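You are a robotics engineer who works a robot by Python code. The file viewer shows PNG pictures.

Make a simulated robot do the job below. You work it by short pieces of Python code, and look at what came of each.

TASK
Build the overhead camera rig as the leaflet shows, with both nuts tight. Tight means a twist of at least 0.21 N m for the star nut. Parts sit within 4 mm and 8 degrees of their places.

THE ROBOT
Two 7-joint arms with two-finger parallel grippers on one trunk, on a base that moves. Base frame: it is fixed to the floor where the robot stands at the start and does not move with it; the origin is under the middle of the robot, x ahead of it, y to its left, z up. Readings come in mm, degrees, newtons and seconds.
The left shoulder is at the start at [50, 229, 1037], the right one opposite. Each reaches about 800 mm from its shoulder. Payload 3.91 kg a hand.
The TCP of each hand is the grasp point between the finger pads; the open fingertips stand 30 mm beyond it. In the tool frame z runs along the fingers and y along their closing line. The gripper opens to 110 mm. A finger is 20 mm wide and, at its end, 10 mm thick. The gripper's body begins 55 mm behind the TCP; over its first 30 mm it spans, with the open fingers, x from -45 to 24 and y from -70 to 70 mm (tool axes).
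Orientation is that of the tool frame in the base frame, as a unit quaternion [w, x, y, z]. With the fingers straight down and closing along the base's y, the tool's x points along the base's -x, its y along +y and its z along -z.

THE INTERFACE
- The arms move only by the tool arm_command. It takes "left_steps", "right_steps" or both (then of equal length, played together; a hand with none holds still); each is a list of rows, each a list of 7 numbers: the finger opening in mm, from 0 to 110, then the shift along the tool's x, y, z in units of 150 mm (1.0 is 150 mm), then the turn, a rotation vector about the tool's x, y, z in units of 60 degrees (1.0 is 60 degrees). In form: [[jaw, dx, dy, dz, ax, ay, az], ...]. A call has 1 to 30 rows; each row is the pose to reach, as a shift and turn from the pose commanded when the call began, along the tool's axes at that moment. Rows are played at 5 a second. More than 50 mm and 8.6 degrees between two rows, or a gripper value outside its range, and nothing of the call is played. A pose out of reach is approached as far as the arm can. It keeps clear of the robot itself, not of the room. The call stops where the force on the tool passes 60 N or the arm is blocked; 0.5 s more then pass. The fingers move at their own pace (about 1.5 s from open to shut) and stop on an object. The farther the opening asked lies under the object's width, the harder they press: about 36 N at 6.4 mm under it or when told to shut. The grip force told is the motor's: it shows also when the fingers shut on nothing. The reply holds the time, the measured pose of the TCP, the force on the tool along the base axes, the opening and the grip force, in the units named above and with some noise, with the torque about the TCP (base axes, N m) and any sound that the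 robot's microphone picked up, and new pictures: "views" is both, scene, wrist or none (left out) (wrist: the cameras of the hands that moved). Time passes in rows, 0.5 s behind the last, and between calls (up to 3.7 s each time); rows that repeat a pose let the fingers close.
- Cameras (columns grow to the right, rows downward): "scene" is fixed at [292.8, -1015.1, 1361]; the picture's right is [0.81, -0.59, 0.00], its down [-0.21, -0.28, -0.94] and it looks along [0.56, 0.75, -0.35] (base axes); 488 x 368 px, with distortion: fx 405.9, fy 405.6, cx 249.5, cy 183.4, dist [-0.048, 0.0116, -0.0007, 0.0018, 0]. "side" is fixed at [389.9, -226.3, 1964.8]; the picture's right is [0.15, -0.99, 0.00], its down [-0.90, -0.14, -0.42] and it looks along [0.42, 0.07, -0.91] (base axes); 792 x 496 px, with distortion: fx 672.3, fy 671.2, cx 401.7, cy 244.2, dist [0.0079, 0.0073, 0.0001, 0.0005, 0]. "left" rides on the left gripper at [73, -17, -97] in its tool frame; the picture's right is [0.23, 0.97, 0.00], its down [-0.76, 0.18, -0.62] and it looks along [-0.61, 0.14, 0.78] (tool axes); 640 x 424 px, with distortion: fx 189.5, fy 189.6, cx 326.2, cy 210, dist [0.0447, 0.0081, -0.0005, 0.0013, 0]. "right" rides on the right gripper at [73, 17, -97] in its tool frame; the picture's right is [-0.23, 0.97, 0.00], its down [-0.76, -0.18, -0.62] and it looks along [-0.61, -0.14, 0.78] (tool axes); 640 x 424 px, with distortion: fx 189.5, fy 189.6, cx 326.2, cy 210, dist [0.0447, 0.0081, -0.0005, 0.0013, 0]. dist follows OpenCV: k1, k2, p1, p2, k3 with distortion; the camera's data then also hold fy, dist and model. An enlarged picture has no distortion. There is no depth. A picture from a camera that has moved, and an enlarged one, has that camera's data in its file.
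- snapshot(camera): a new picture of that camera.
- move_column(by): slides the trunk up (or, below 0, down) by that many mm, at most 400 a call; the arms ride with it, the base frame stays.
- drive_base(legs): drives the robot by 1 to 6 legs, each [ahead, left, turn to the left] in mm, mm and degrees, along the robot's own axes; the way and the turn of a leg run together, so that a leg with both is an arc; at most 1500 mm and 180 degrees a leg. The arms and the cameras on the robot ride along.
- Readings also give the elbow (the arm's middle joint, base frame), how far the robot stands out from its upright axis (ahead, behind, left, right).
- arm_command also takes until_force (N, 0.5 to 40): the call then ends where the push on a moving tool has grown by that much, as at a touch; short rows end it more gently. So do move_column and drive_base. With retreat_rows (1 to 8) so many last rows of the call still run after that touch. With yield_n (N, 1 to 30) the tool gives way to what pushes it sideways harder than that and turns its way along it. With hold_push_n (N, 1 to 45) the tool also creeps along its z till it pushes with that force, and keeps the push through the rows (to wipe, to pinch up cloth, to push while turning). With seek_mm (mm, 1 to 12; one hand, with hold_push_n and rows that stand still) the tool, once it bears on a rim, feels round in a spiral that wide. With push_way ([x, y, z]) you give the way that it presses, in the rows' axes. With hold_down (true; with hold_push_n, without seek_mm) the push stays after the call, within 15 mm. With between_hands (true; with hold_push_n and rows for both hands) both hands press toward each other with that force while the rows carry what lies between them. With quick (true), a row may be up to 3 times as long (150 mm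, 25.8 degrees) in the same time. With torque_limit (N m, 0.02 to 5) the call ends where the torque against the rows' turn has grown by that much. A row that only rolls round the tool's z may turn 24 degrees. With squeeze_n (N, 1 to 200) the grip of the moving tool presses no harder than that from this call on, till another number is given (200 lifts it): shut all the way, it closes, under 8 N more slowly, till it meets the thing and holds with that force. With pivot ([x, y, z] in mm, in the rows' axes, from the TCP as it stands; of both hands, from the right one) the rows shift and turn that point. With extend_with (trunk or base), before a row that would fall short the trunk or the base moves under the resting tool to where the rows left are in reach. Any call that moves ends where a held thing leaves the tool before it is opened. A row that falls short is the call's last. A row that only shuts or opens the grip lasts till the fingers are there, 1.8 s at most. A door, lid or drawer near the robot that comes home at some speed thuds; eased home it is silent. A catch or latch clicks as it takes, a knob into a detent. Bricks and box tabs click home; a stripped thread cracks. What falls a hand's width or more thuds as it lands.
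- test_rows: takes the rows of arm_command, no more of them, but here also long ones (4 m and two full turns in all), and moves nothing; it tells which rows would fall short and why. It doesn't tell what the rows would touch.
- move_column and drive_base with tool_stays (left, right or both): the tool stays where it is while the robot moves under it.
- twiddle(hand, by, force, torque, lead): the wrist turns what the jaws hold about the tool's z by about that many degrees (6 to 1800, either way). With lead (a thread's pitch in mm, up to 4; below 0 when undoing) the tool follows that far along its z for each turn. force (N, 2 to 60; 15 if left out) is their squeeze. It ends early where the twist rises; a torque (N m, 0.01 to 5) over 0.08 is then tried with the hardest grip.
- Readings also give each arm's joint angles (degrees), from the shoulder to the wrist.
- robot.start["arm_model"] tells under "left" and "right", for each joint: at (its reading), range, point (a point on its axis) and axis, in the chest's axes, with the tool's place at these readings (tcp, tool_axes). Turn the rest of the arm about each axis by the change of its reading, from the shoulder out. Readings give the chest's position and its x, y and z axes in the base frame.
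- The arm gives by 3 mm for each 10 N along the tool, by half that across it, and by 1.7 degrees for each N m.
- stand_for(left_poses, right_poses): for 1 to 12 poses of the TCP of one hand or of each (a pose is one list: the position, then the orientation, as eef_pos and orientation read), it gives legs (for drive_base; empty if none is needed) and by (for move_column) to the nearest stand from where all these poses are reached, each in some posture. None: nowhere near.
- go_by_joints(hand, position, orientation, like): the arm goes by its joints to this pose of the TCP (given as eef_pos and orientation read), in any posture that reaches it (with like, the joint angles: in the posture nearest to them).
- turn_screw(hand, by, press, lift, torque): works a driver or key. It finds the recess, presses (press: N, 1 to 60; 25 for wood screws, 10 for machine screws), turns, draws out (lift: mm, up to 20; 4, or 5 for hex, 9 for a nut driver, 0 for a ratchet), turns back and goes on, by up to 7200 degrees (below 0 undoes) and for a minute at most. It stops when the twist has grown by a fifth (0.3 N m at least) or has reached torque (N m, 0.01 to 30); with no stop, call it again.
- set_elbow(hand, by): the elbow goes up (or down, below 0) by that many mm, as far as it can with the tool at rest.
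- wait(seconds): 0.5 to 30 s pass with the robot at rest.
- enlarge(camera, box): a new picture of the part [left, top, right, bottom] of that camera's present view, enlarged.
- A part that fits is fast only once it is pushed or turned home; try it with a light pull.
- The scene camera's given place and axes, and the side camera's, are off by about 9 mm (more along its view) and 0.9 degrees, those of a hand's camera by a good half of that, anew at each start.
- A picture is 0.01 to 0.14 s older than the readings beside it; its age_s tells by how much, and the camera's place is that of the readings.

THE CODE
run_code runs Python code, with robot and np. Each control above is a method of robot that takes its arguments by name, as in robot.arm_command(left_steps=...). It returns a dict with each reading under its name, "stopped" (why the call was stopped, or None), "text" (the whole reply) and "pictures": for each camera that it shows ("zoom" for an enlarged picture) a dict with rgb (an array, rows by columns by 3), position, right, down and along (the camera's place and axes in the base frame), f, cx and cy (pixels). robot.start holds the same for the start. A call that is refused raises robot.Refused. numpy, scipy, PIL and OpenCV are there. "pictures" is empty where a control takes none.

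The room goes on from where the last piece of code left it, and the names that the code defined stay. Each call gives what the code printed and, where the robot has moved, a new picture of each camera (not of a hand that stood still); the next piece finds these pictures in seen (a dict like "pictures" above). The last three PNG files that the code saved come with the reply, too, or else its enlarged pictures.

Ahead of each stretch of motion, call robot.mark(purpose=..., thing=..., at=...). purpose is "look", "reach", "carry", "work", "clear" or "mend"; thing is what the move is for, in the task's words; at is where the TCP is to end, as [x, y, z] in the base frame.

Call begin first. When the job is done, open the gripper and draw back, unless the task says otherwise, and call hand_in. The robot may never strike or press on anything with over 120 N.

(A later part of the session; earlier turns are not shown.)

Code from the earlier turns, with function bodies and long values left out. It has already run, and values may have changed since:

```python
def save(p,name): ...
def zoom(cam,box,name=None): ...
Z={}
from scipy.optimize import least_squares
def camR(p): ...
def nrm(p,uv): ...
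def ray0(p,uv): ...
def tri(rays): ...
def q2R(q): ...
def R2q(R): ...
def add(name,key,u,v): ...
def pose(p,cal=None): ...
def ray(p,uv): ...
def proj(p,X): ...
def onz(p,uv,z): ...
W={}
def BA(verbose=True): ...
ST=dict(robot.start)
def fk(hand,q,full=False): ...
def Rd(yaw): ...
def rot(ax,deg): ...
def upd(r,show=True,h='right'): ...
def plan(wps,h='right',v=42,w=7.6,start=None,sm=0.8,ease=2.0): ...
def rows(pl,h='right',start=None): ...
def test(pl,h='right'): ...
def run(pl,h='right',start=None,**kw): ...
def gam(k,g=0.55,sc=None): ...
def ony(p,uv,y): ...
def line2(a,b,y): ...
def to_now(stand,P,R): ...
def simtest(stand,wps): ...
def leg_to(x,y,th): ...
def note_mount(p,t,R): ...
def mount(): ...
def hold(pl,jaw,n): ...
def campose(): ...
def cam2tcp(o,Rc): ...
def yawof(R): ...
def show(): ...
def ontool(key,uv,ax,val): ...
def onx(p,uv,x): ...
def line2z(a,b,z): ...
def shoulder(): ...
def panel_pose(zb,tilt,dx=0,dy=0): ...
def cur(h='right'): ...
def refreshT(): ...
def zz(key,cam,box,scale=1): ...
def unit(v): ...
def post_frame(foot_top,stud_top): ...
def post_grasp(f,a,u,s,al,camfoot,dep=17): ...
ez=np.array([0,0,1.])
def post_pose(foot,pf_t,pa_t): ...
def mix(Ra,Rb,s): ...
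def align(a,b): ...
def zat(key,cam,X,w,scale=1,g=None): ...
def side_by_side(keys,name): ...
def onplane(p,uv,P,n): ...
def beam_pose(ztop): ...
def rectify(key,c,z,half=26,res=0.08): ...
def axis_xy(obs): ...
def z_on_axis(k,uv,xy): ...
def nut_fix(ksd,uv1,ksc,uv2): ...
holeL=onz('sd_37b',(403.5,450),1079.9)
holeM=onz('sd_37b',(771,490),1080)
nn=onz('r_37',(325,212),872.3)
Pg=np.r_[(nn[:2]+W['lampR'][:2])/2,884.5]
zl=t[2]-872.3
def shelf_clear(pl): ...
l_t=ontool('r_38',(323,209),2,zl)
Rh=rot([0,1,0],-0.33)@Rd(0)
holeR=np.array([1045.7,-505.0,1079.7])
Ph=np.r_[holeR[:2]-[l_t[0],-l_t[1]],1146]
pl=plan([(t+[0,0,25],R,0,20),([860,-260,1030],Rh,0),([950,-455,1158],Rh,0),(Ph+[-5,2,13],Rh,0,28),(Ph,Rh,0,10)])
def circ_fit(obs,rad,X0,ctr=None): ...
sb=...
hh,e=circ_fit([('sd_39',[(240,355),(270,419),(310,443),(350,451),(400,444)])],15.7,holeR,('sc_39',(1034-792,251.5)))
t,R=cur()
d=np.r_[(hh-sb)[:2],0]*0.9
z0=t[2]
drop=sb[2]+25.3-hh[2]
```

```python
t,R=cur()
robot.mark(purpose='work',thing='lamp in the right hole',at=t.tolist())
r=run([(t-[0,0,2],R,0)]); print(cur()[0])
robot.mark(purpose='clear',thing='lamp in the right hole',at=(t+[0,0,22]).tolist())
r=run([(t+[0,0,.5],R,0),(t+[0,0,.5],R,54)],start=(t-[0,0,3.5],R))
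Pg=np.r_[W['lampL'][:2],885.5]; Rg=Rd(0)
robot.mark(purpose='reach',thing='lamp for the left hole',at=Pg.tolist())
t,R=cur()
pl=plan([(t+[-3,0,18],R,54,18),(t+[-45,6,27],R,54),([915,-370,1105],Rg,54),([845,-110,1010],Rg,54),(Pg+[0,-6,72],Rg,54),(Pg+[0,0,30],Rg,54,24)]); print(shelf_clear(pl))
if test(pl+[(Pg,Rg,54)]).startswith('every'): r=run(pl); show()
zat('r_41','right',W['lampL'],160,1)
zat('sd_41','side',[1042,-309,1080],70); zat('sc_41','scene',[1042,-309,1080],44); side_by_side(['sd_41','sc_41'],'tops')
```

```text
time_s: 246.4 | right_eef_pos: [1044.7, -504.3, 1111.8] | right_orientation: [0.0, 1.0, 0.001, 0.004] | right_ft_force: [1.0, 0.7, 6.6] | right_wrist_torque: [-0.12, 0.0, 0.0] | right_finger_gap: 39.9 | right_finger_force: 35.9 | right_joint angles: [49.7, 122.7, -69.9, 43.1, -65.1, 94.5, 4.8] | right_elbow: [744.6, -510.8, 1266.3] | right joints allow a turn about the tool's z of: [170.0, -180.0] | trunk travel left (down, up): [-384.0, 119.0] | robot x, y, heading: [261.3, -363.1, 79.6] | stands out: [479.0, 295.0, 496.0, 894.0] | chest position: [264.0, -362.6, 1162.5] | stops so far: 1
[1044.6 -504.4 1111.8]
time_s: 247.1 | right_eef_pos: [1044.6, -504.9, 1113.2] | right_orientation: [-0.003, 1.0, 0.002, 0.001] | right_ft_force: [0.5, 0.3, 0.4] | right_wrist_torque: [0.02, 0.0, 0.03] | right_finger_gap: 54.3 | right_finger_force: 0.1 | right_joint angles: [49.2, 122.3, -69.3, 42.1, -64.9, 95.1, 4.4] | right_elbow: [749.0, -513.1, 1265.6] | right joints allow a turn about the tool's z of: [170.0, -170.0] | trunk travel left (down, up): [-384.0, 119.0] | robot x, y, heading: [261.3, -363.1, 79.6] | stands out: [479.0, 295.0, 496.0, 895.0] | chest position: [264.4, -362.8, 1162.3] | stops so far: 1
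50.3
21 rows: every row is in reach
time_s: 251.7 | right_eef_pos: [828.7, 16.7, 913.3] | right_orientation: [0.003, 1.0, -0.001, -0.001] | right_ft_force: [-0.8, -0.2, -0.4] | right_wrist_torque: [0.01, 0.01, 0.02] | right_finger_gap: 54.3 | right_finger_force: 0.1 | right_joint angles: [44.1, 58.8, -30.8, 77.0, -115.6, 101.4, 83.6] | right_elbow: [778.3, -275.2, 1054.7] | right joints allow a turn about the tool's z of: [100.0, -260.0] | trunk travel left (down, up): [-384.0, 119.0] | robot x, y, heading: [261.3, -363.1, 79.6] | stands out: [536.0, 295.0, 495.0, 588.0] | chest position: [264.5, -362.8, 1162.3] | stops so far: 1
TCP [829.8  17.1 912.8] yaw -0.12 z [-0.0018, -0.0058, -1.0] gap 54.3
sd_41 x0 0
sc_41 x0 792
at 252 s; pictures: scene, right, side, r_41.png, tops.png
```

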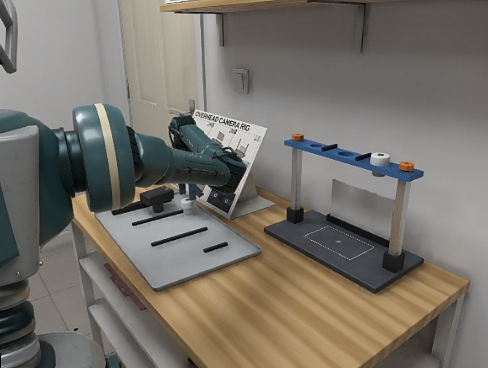

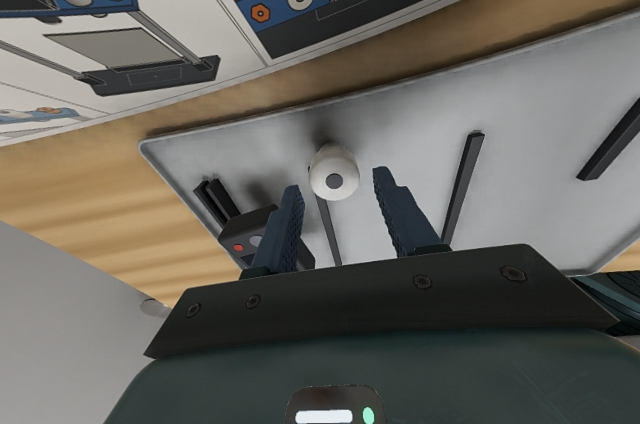

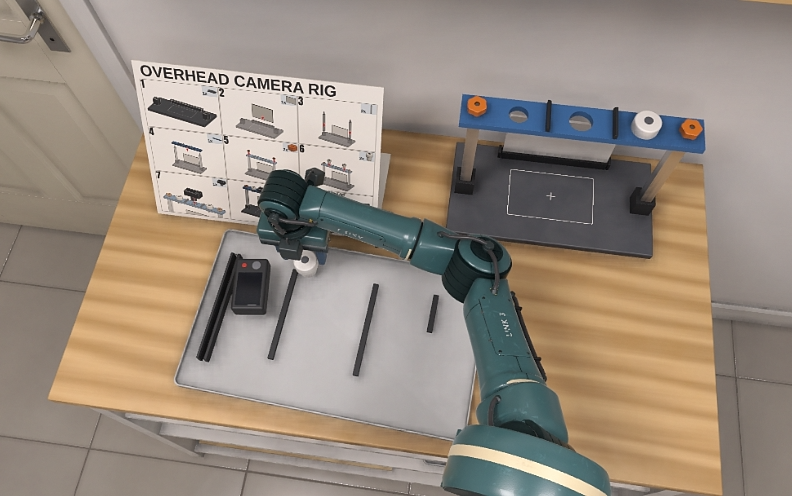

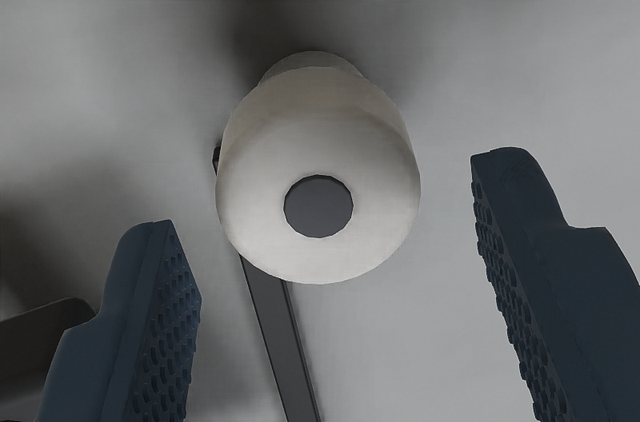

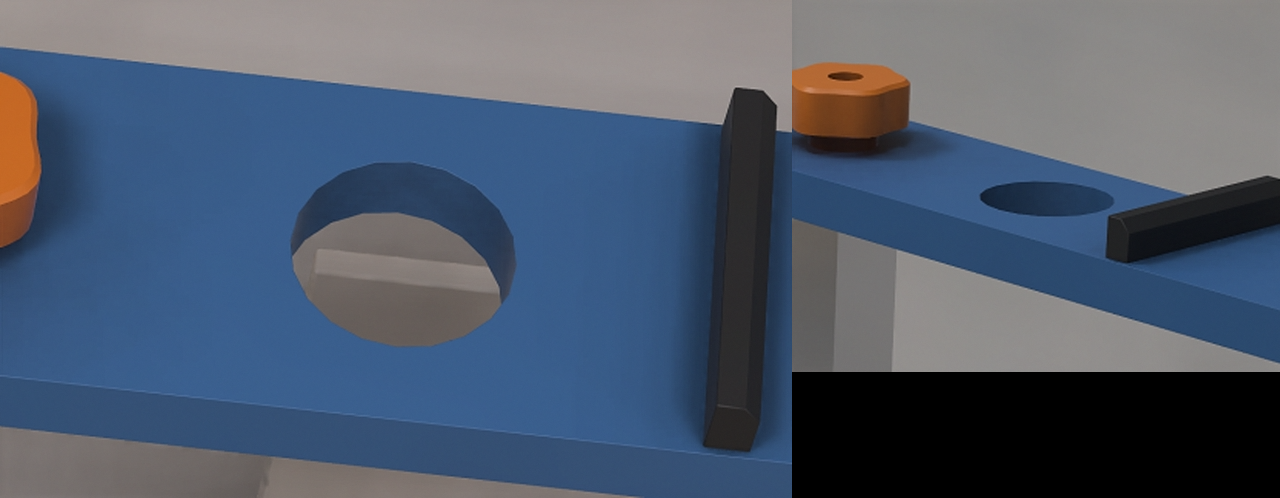

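```python
holeL,e=tri([ray('sd_41',(403.5,254.5)),ray('sc_41',(1047-792,199))]); print(holeL,e)
nn=onz('r_41',(318.5,208.5),872.3); print(nn,W['lampL'])
Pg=np.r_[(nn[:2]+W['lampL'][:2])/2,885.5]
r=run(hold(plan([(Pg+[0,0,18],Rd(0),54.3,14),(Pg,Rd(0),54.3,14)]),0,2)); show(); t,R=cur(); zl=t[2]-872.3
l_t=R.T@(np.r_[Pg[:2],872.3]-t); l_t[1]=0.1; print(l_t)
if 37<ST['right_finger_gap']<43:
    Rh=rot([0,1,0],-np.degrees(R[0,2]))@Rd(0); Ph=np.r_[holeL[:2]-[l_t[0],-l_t[1]],1079.5+8+47.8+zl]
    robot.mark(purpose='carry',thing='lamp into the left hole',at=(Ph-[0,0,35]).tolist())
    pl=plan([(t+[0,0,25],R,0,20),([845,-90,1020],Rh,0),([940,-270,1158],Rh,0),(Ph+[-5,2,12],Rh,0,28),(Ph,Rh,0,10)]); print(shelf_clear(pl))
    if test(pl+[(Ph-[0,0,36],Rh,0)]).startswith('every') and shelf_clear(pl)>12: r=run(pl); show(); print(Ph)
zat('sd_42','side',[1042,-309,1110],80); zat('sc_42','scene',[1042,-309,1092],40); side_by_side(['sd_42','sc_42'],'tops')
zat('r_42','right',[1052,-309,1085],100,1)
```

```text
[1042.3 -309.2 1079.1] [np.float64(0.21021217329404623), np.float64(0.21021217329378095)]
[828.8  18.4 872.3] [829.   18.3 872.4]
time_s: 253.8 | right_eef_pos: [828.8, 18.5, 884.9] | right_orientation: [-0.002, 1.0, -0.002, 0.001] | right_ft_force: [-0.3, -0.4, 0.1] | right_mean force: [0.16, 0.2, 0.05] | right_wrist_torque: [-0.02, 0.0, -0.01] | right_finger_gap: 39.5 | right_finger_force: 36.3 | right_joint angles: [41.4, 58.2, -31.4, 76.1, -116.5, 97.2, 83.4] | right_elbow: [775.4, -274.5, 1045.8] | right joints allow a turn about the tool's z of: [100.0, -260.0] | trunk travel left (down, up): [-384.0, 119.0] | robot x, y, heading: [261.3, -363.1, 79.6] | stands out: [536.0, 295.0, 495.0, 587.0] | chest position: [264.5, -362.8, 1162.3] | stops so far: 1
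TCP [828.8  17.9 885. ] yaw -0.17 z [0.0022, 0.0039, -1.0] gap 39.5
[ 0.   0.1 12.7]
26.0
19 rows: every row is in reach
time_s: 257.8 | right_eef_pos: [1043.2, -306.9, 1149.1] | right_orientation: [0.0, 1.0, -0.001, 0.001] | right_ft_force: [-0.1, -0.7, 0.5] | right_wrist_torque: [-0.01, 0.01, 0.0] | right_finger_gap: 39.5 | right_finger_force: 35.7 | right_joint angles: [23.8, 112.2, -27.0, 47.7, -73.9, 102.3, 29.5] | right_elbow: [776.8, -433.1, 1270.2] | right joints allow a turn about the tool's z of: [140.0, -200.0] | trunk travel left (down, up): [-384.0, 119.0] | robot x, y, heading: [261.3, -363.1, 79.6] | stands out: [479.0, 295.0, 495.0, 858.0] | chest position: [264.5, -362.8, 1162.3] | stops so far: 1
TCP [1043.8 -307.4 1149.6] yaw -0.15 z [0.002, -0.0011, -1.0] gap 39.5
[1042.3 -309.1 1148. ]
sd_42 x0 0
sc_42 x0 792
at 258 s; pictures: scene, right, side, tops.png, r_42.png
```

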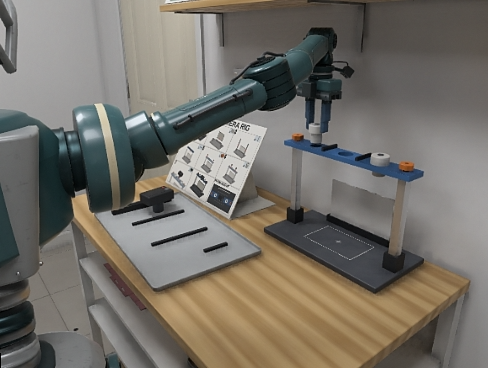

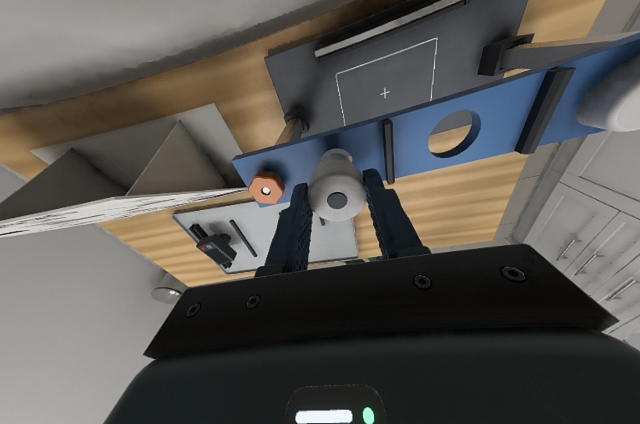

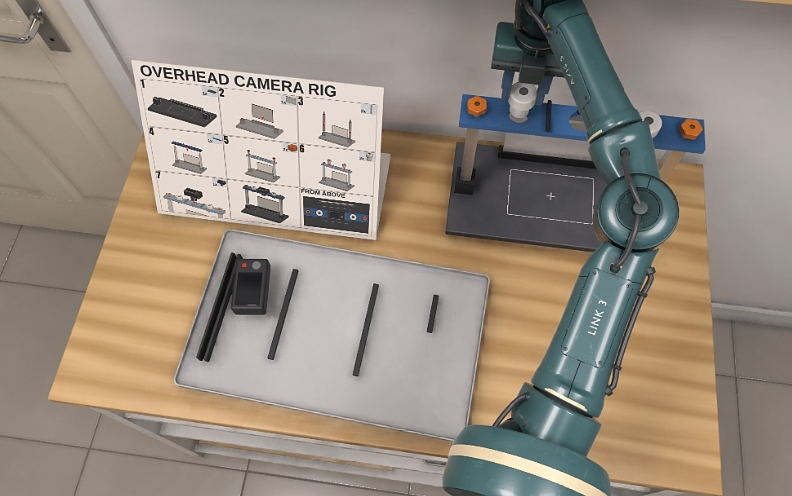

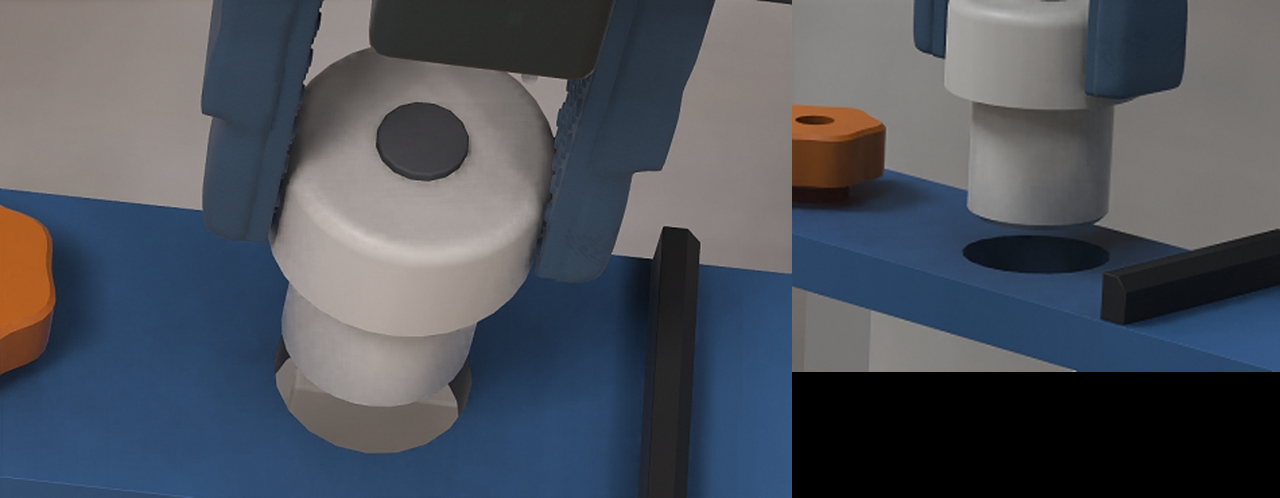

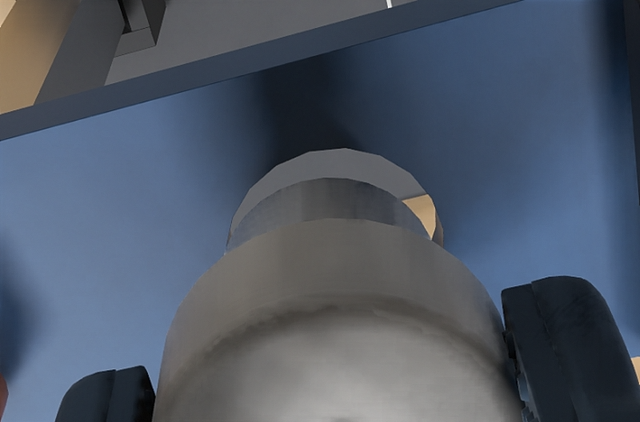

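```python
sb,e=circ_fit([('sd_42',[(281,325),(300,373),(340,399),(385,406),(440,388),(470,345)])],15,holeL+[0,0,10],('sc_42',(1038-792,206.5))); print(sb,e)
hh,e=circ_fit([('sd_42',[(275,375),(305,430),(365,452),(430,440),(471,385)])],15.7,holeL,('sc_42',(1036-792,254.5))); print(hh,e)
t,R=cur(); print('top',onz('sd_42',(422.5,140),sb[2]+47),'pred',t+R@l_t)
d=np.r_[(hh-sb)[:2],0]*0.8; print(d); z0=t[2]; drop=sb[2]+25.8-hh[2]
if np.linalg.norm(d)<4:
    zs=[1.5,4,6.5,8.5,10.5,13,16,20,24,28]+list(np.linspace(31,drop+2.5,3))
    r=run([(t+d+[0,0,-z],R,0) for z in zs],until_force=4); show(); print('sank',z0-cur()[0][2],'of',drop)
zat('sd_43','side',[1042,-309,1095],80); zat('sc_43','scene',[1042,-309,1080],40); side_by_side(['sd_43','sc_43'],'tops')
zat('sd_cam','side',[762,100,875],130,2,.55); zat('sc_cam','scene',[762,100,865],56,2,.55)
```

```text
[1043.2 -307.9 1089.3] [ 0.   0.4  0.3  0.1 -0.1  0.   0.1 -0.3 -0.5]
[1042.3 -309.  1079.1] [-0.   0.5  0.1 -0.1  0.   0.1 -0.2 -0.3]
top [1043.4 -307.6 1136.3] pred [1043.9 -307.5 1136.9]
[-0.7 -0.9  0. ]
time_s: 261.3 | right_eef_pos: [1042.3, -308.0, 1113.0] | right_orientation: [0.0, 1.0, -0.001, 0.001] | right_ft_force: [-0.5, -0.9, 0.7] | right_wrist_torque: [0.01, 0.04, 0.01] | right_finger_gap: 39.5 | right_finger_force: 36.1 | right_joint angles: [33.6, 110.6, -37.4, 53.3, -75.0, 98.4, 32.0] | right_elbow: [781.7, -448.9, 1253.5] | right joints allow a turn about the tool's z of: [140.0, -200.0] | trunk travel left (down, up): [-384.0, 119.0] | robot x, y, heading: [261.3, -363.1, 79.6] | stands out: [479.0, 295.0, 496.0, 857.0] | chest position: [264.5, -362.9, 1162.6] | stops so far: 1 | stopped in row 13 (right hand): the force on the tool changed by as much as was asked; the commanded pose now lies on the row's line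, as far along as the tool got
STOPPED: stopped in row 13 (right hand): the force on the tool changed by as much as was asked; the commanded pose now lies on the row's line, as far along as the tool got
TCP [1042.5 -308.1 1113.3] yaw -0.11 z [0.0028, -0.0004, -1.0] gap 39.5
sank 36.300924484724874 of 35.973651910846456
sd_43 x0 0
sc_43 x0 792
at 261 s; pictures: scene, right, side, tops.png, sd_cam.png, sc_cam.png
```

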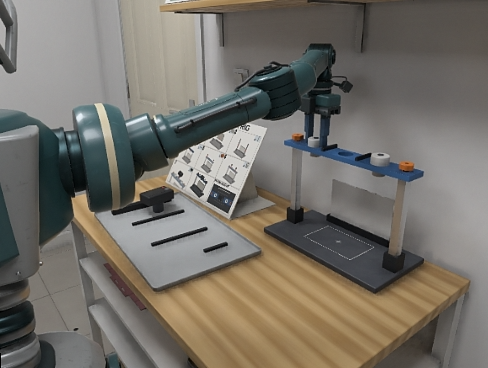

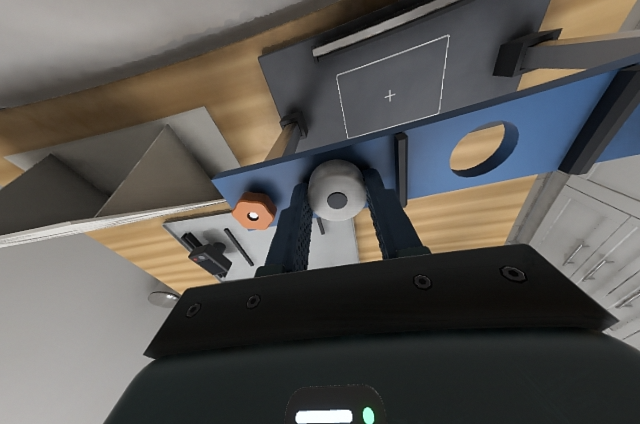

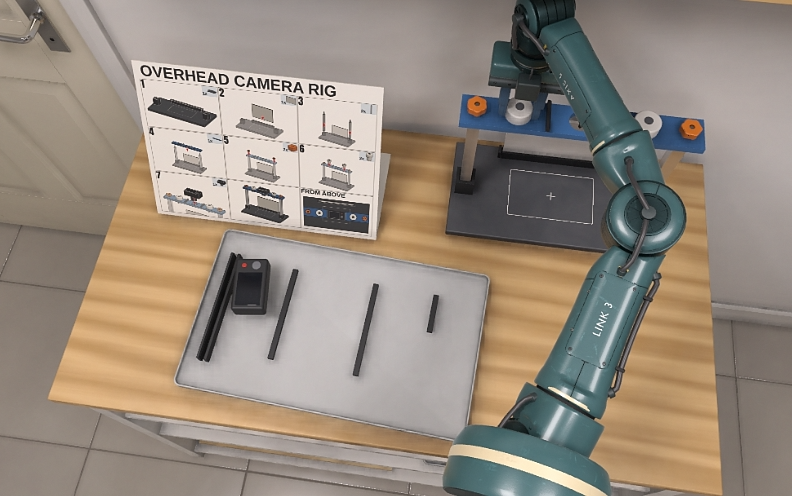

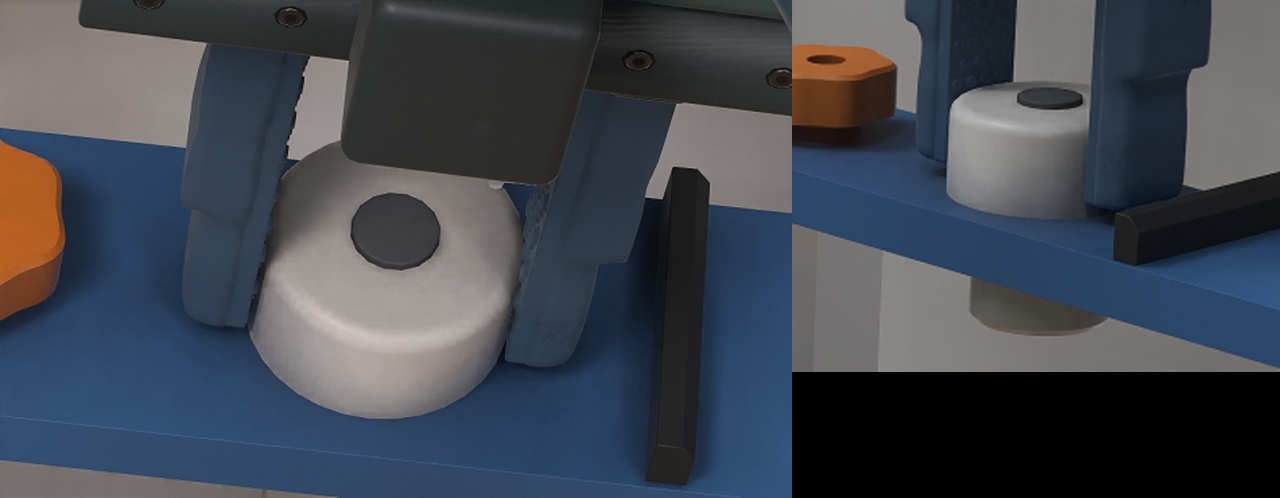

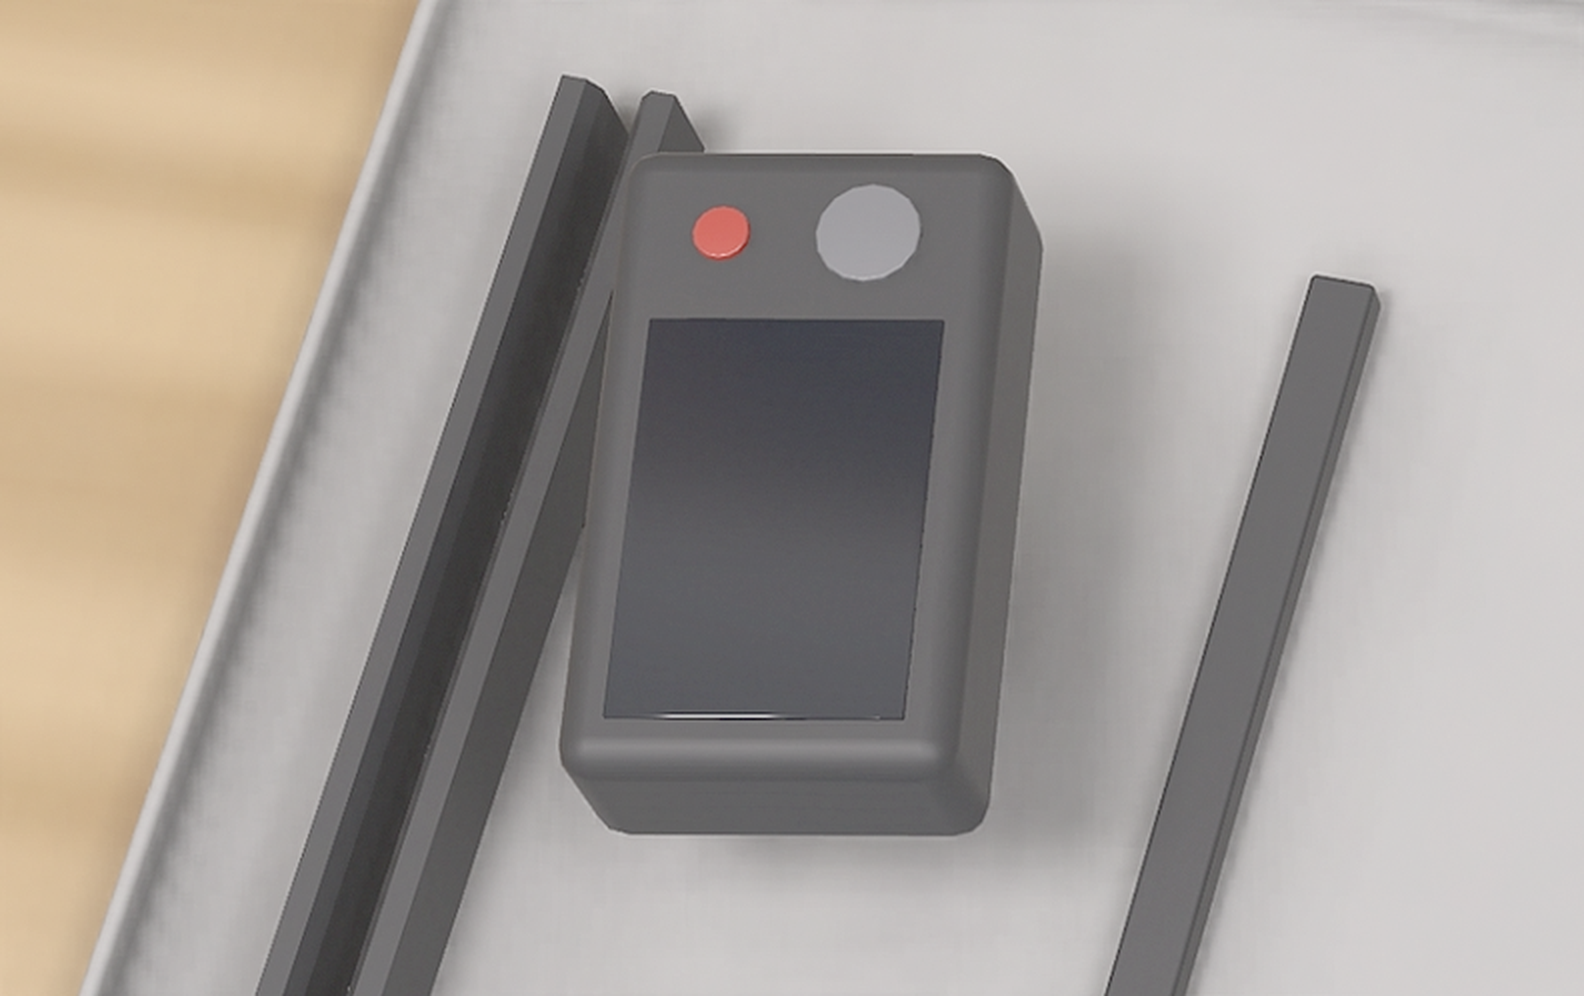

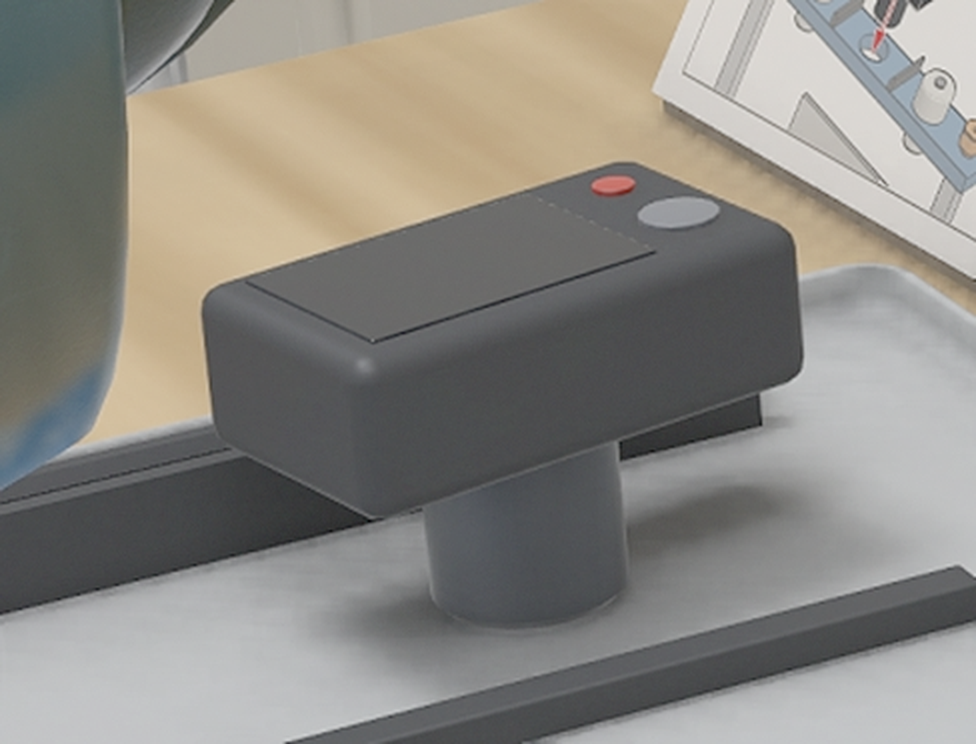

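```python
sc4=np.array([tri([ray('sd_cam',a),ray('sc_cam',b)])[0] for a,b in [((650,319),(534,196)),((944,320),(655,252)),((603,718),(246,280)),((904,719),(373,341))]]); print(sc4)
ca=unit((sc4[0]+sc4[1]-sc4[2]-sc4[3])*[1,1,0]); cb=np.cross(ez,ca); cyaw=np.degrees(np.arctan2(ca[1],ca[0])); s0=sc4.mean(0); zt=s0[2]; print(cyaw,s0)
def loc(X): return np.array([(X-s0)@ca,(X-s0)@cb,X[2]])
print('far',loc(onz('sd_cam',(820,154),zt-2.5)),'left',loc(onz('sd_cam',(583,530),zt-2.5)),'near bottom',loc(onz('sd_cam',(800,834),860)),'right bottom',loc(onz('sd_cam',(1018,500),860)))
def on_line(k,uv):
    o,d=ray(k,uv); return o+d*((s0-o)@cb)/(d@cb)
ln=on_line('sc_cam',(529,586)); print('lens',ln,loc(ln)); o,_=pose(Z['sc_cam']); print([np.cross(unit(ray('sc_cam',uv)[1][:2]),ln[:2]-o[:2]) for uv in [(430,590),(628,580)]])
o,d=ray('sc_cam',(520,473)); print('body bottom',loc(o+d*((s0-27*cb-o)@cb)/(d@cb)))
print('ribs',onz('sd_41',(751,450),1079.1),onz('sd_37',(40,368),1079.3))
```

```text
[[781.3 122.  890.9]
 [786.5  80.7 891.7]
 [721.4 113.  892.1]
 [727.5  71.7 892.1]]
8.605021984219976 [754.1  96.8 891.7]
far [ 56.3  -0.2 889.2] left [ -1.3  27.5 889.2] near bottom [-36.1  -0.3 860. ] right bottom [ 14.6 -26.8 860. ]
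lens [763.6  98.3 825.1] [  9.5   0.  825.1]
[array(-17.8), array(18.)]
body bottom [ -6.8 -27.  861.2]
ribs [1016.7 -359.2 1079.1] [1018.4 -456.1 1079.3]
at 261 s; pictures: none, as the robot has not moved
```

```python
t,R=cur()
robot.mark(purpose='clear',thing='lamp in the left hole',at=(t+[0,0,22]).tolist())
r=run([(t,R,54)])
cc=np.array([763.9,98.3]); Pg=np.r_[cc,894.8]; Rg=Rd(cyaw)
robot.mark(purpose='reach',thing='camera',at=Pg.tolist())
t,R=cur()
pl=plan([(t+[-3,0,18],R,54,18),(t+[-45,6,26],R,54),([900,-200,1105],Rg,64),([790,20,1020],Rg,70),(Pg+[0,-5,75],Rg,70),(Pg+[0,0,38],Rg,70,24)]); print(shelf_clear(pl))
if test(pl+[(Pg,Rg,70)]).startswith('every'): r=run(pl); show()
zat('r_44','right',np.r_[cc,891],230,2,.6)
zat('sd_44','side',[1044,-407,1080],100); zat('sc_44','scene',[1044,-407,1080],56); side_by_side(['sd_44','sc_44'],'tops')
```

```text
time_s: 261.8 | right_eef_pos: [1042.3, -307.9, 1112.8] | right_orientation: [0.0, 1.0, -0.001, 0.001] | right_ft_force: [-0.1, 0.0, -0.1] | right_mean force: [0.27, -0.09, 0.87] | right_wrist_torque: [-0.03, 0.0, -0.01] | right_finger_gap: 53.7 | right_finger_force: 0.0 | right_joint angles: [33.6, 110.6, -37.5, 53.4, -75.0, 98.4, 32.1] | right_elbow: [781.7, -448.9, 1253.5] | right joints allow a turn about the tool's z of: [140.0, -200.0] | trunk travel left (down, up): [-384.0, 119.0] | robot x, y, heading: [261.3, -363.1, 79.6] | stands out: [479.0, 295.0, 495.0, 857.0] | chest position: [264.5, -362.8, 1162.6] | stops so far: 1
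48.0
19 rows: every row is in reach
time_s: 266.2 | right_eef_pos: [761.6, 97.5, 930.6] | right_orientation: [0.002, 0.997, 0.075, 0.001] | right_ft_force: [0.1, 0.5, 0.4] | right_wrist_torque: [-0.01, 0.01, 0.03] | right_finger_gap: 70.6 | right_finger_force: 0.0 | right_joint angles: [-64.0, 138.5, 30.5, 69.5, -53.3, 61.9, 79.0] | right_elbow: [730.5, -171.0, 1252.4] | right joints allow a turn about the tool's z of: [100.0, -250.0] | trunk travel left (down, up): [-384.0, 119.0] | robot x, y, heading: [261.3, -363.1, 79.6] | stands out: [602.0, 295.0, 496.0, 505.0] | chest position: [264.5, -362.8, 1163.2] | stops so far: 1
TCP [761.4  97.2 931.7] yaw 8.64 z [0.0015, -0.0034, -1.0] gap 70.6
sd_44 x0 0
sc_44 x0 792
at 266 s; pictures: scene, right, side, r_44.png, tops.png
```

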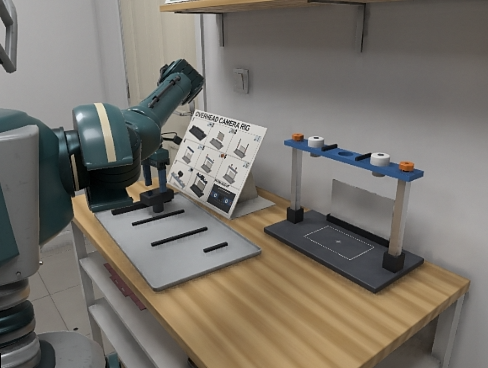

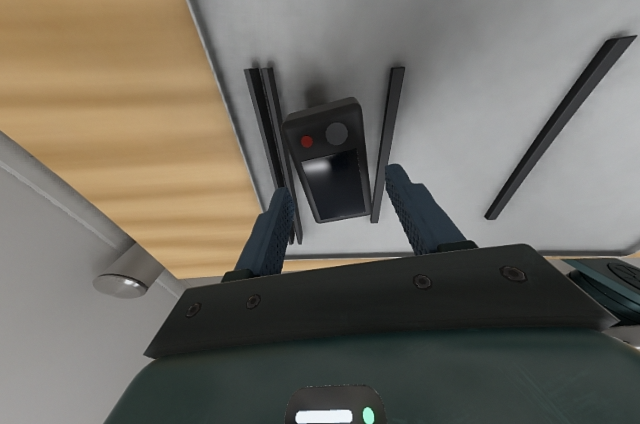

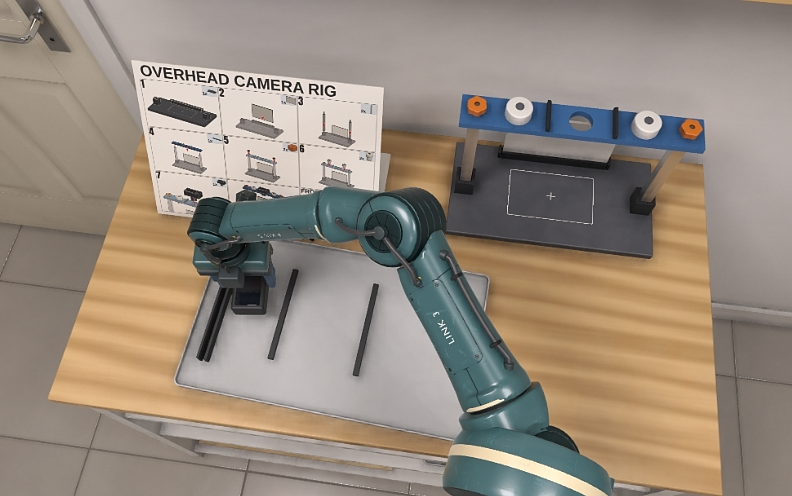

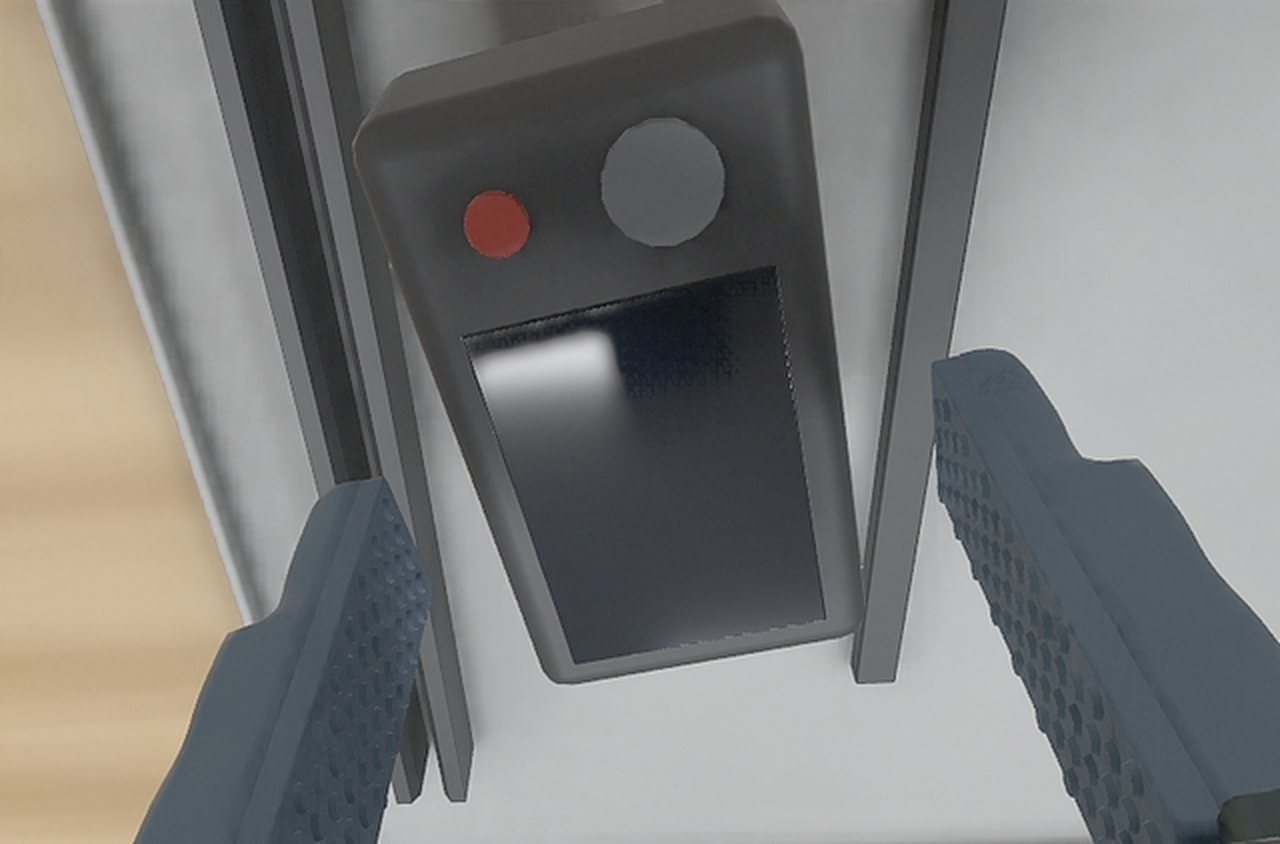

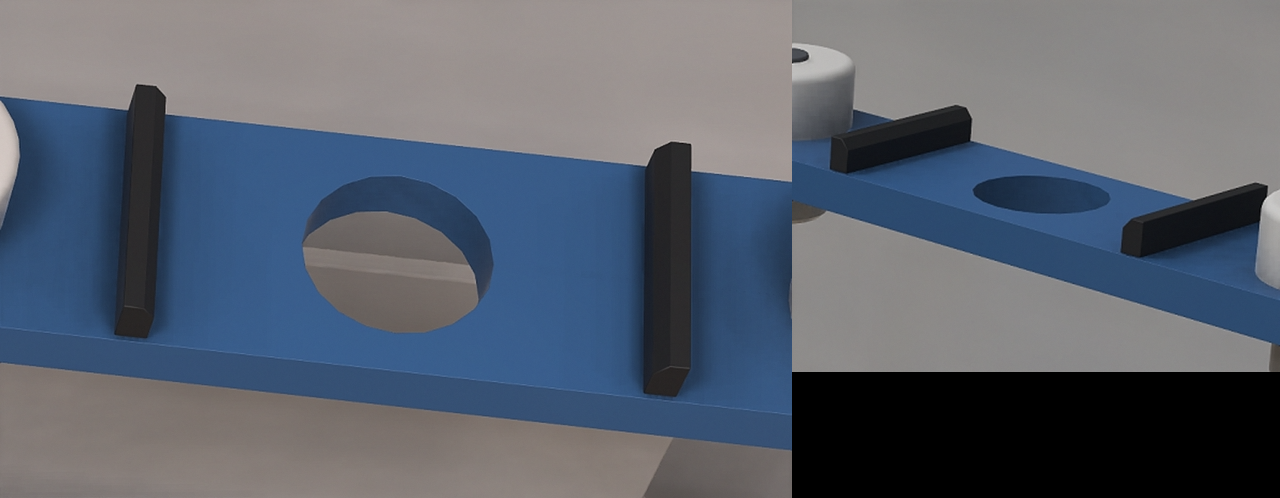

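```python
holeM,e=tri([ray('sd_44',(398,254.5)),ray('sc_44',(1042-792,194.5))]); print(holeM,e)
q=np.array([onz('r_44',uv,891.7) for uv in [(461,339),(777,266),(575,664),(826,620)]]); c2=unit((q[0]+q[1]-q[2]-q[3])); print(q.mean(0),s0,np.degrees(np.arctan2(c2[1],c2[0])))
cc=((q.mean(0)+s0)/2+9.9*ca)[:2]; Pg=np.r_[cc,894.8]
Rh=Rd(-88.95); Ph=np.r_[holeM[:2],1156]
tt=test(plan([(Pg,Rg),(Pg+[0,0,25],Rg),([820,-90,1030],Rd(-25)),([935,-380,1160],Rd(-80)),(Ph+[-20,0,9],Rh),(Ph,Rh),(Ph-[0,0,44],Rh)]))
if tt.startswith('every'):
    r=run(plan([(Pg+[0,0,24],Rg,70.6,14),(Pg,Rg,70.6,14)])); show(); print(Pg)
```

```text
[1044.2 -407.3 1079.2] [np.float64(0.20848827696801758), np.float64(0.20848827696797903)]
[753.5  97.3 891.7] [754.1  96.8 891.7] 8.576463194956919
21 rows: every row is in reach
time_s: 267.7 | right_eef_pos: [764.8, 96.9, 896.6] | right_orientation: [-0.002, 0.997, 0.074, -0.002] | right_ft_force: [0.1, -0.4, 0.0] | right_wrist_torque: [0.03, 0.03, 0.05] | right_finger_gap: 70.6 | right_finger_force: 0.0 | right_joint angles: [-66.8, 143.1, 22.3, 67.0, -43.7, 54.6, 73.9] | right_elbow: [719.5, -154.9, 1249.0] | right joints allow a turn about the tool's z of: [100.0, -240.0] | trunk travel left (down, up): [-384.0, 119.0] | robot x, y, heading: [261.3, -363.1, 79.6] | stands out: [604.0, 295.0, 496.0, 508.0] | chest position: [264.2, -363.3, 1165.5] | stops so far: 1
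TCP [764.2  97.  896.1] yaw 8.54 z [-0.0037, 0.0023, -1.0] gap 70.6
[763.6  98.6 894.8]
at 268 s; pictures: scene, right, side
```

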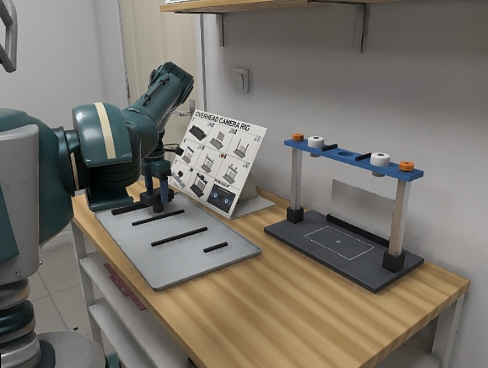

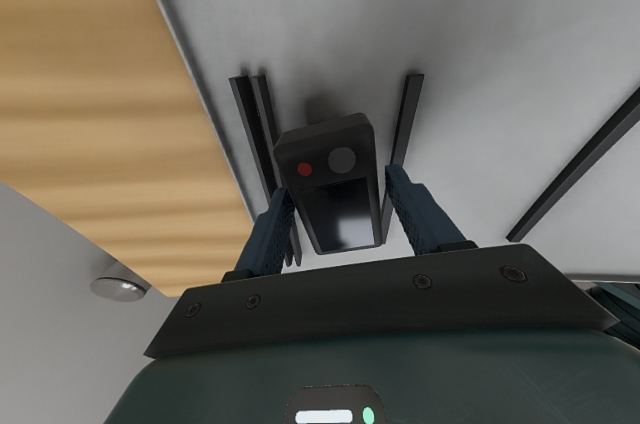

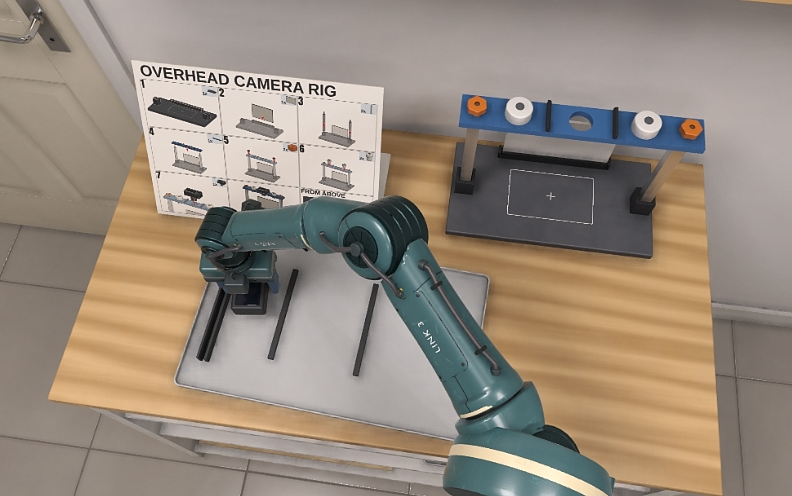

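```python
Z['sc_full']=dict(robot.start['pictures']['scene'],cam='scene'); print('wrist top over TCP',z_on_axis('sc_full',(432,37),[1047,-571])-1138)
t,R=cur()
r=run([(t+[-0.3,1.2,-0.5],R,70.6),(t+[-0.3,1.2,-0.5],R,0),(t+[-0.3,1.2,-0.5],R,0)]); show(); t,R=cur()
c_t=R.T@(np.r_[cc,824.5]-t); c_t[1]=0.1; up_t=R.T@ez; up_t[1]=0; print(c_t,up_t.round(4).tolist())
if 50<ST['right_finger_gap']<56:
    Rh=Rd(-88.95); Rh=align(Rh@up_t,ez)@Rh; Ph=holeM+[0,0,7]-Rh@c_t
    robot.mark(purpose='carry',thing='camera into the crossbar',at=(Ph-[0,0,43]).tolist())
    pl=plan([(t+[0,0,25],R,0,20),([815,-80,1030],Rd(-20),0),([925,-370,1163],Rd(-78),0),(Ph+[-45,2,10],Rh,0,36),(Ph+[-3,0,8],Rh,0,24),(Ph,Rh,0,8)]); print(shelf_clear(pl))
    if test(pl+[(Ph-[0,0,44],Rh,0)]).startswith('every') and shelf_clear(pl)>10: r=run(pl); show(); print(Ph)
zat('sd_45','side',[1044,-407,1115],120); zat('sc_45','scene',[1044,-407,1108],66); gam('sd_45',.6); gam('sc_45',.6); side_by_side(['sd_45','sc_45'],'tops')
zat('sc_45b','scene',[1044,-407,1090],36,2,.6)
zat('r_45','right',[1044,-430,1100],260,2,.6)
```

```text
wrist top over TCP 213.61431368850572
time_s: 269.1 | right_eef_pos: [763.3, 99.1, 893.7] | right_orientation: [-0.002, 0.997, 0.074, -0.003] | right_ft_force: [0.4, 0.1, -0.1] | right_mean force: [-0.11, 0.38, -0.04] | right_wrist_torque: [0.0, 0.03, 0.01] | right_finger_gap: 55.7 | right_finger_force: 36.0 | right_joint angles: [-67.0, 143.2, 22.4, 66.9, -43.6, 54.6, 73.9] | right_elbow: [719.5, -149.0, 1248.1] | right joints allow a turn about the tool's z of: [100.0, -240.0] | trunk travel left (down, up): [-384.0, 119.0] | robot x, y, heading: [261.3, -363.1, 79.6] | stands out: [604.0, 295.0, 496.0, 508.0] | chest position: [264.4, -363.1, 1165.5] | stops so far: 1
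TCP [763.4  98.8 893.9] yaw 8.52 z [-0.0056, 0.0032, -1.0] gap 55.7
[ 0.5  0.1 69.4] [-0.0051, 0.0, -1.0]
20.2
23 rows: every row is in reach
time_s: 274.0 | right_eef_pos: [1046.5, -405.9, 1158.2] | right_orientation: [-0.001, 0.716, -0.698, -0.001] | right_ft_force: [-0.2, 0.9, -2.3] | right_wrist_torque: [-0.01, 0.02, -0.02] | right_finger_gap: 55.7 | right_finger_force: 35.9 | right_joint angles: [27.2, 121.6, -52.4, 43.1, -55.9, 97.0, 102.3] | right_elbow: [756.0, -457.6, 1302.6] | right joints allow a turn about the tool's z of: [70.0, -270.0] | trunk travel left (down, up): [-384.0, 119.0] | robot x, y, heading: [261.3, -363.1, 79.6] | stands out: [479.0, 295.0, 495.0, 838.0] | chest position: [264.3, -362.5, 1163.7] | stops so far: 1
TCP [1047.4 -405.9 1158.4] yaw -88.52 z [-0.0002, 0.0032, -1.0] gap 55.7
[1044.3 -407.2 1155.6]
sd_45 x0 0
sc_45 x0 792
at 274 s; pictures: scene, right, side, tops.png, sc_45b.png, r_45.png
```

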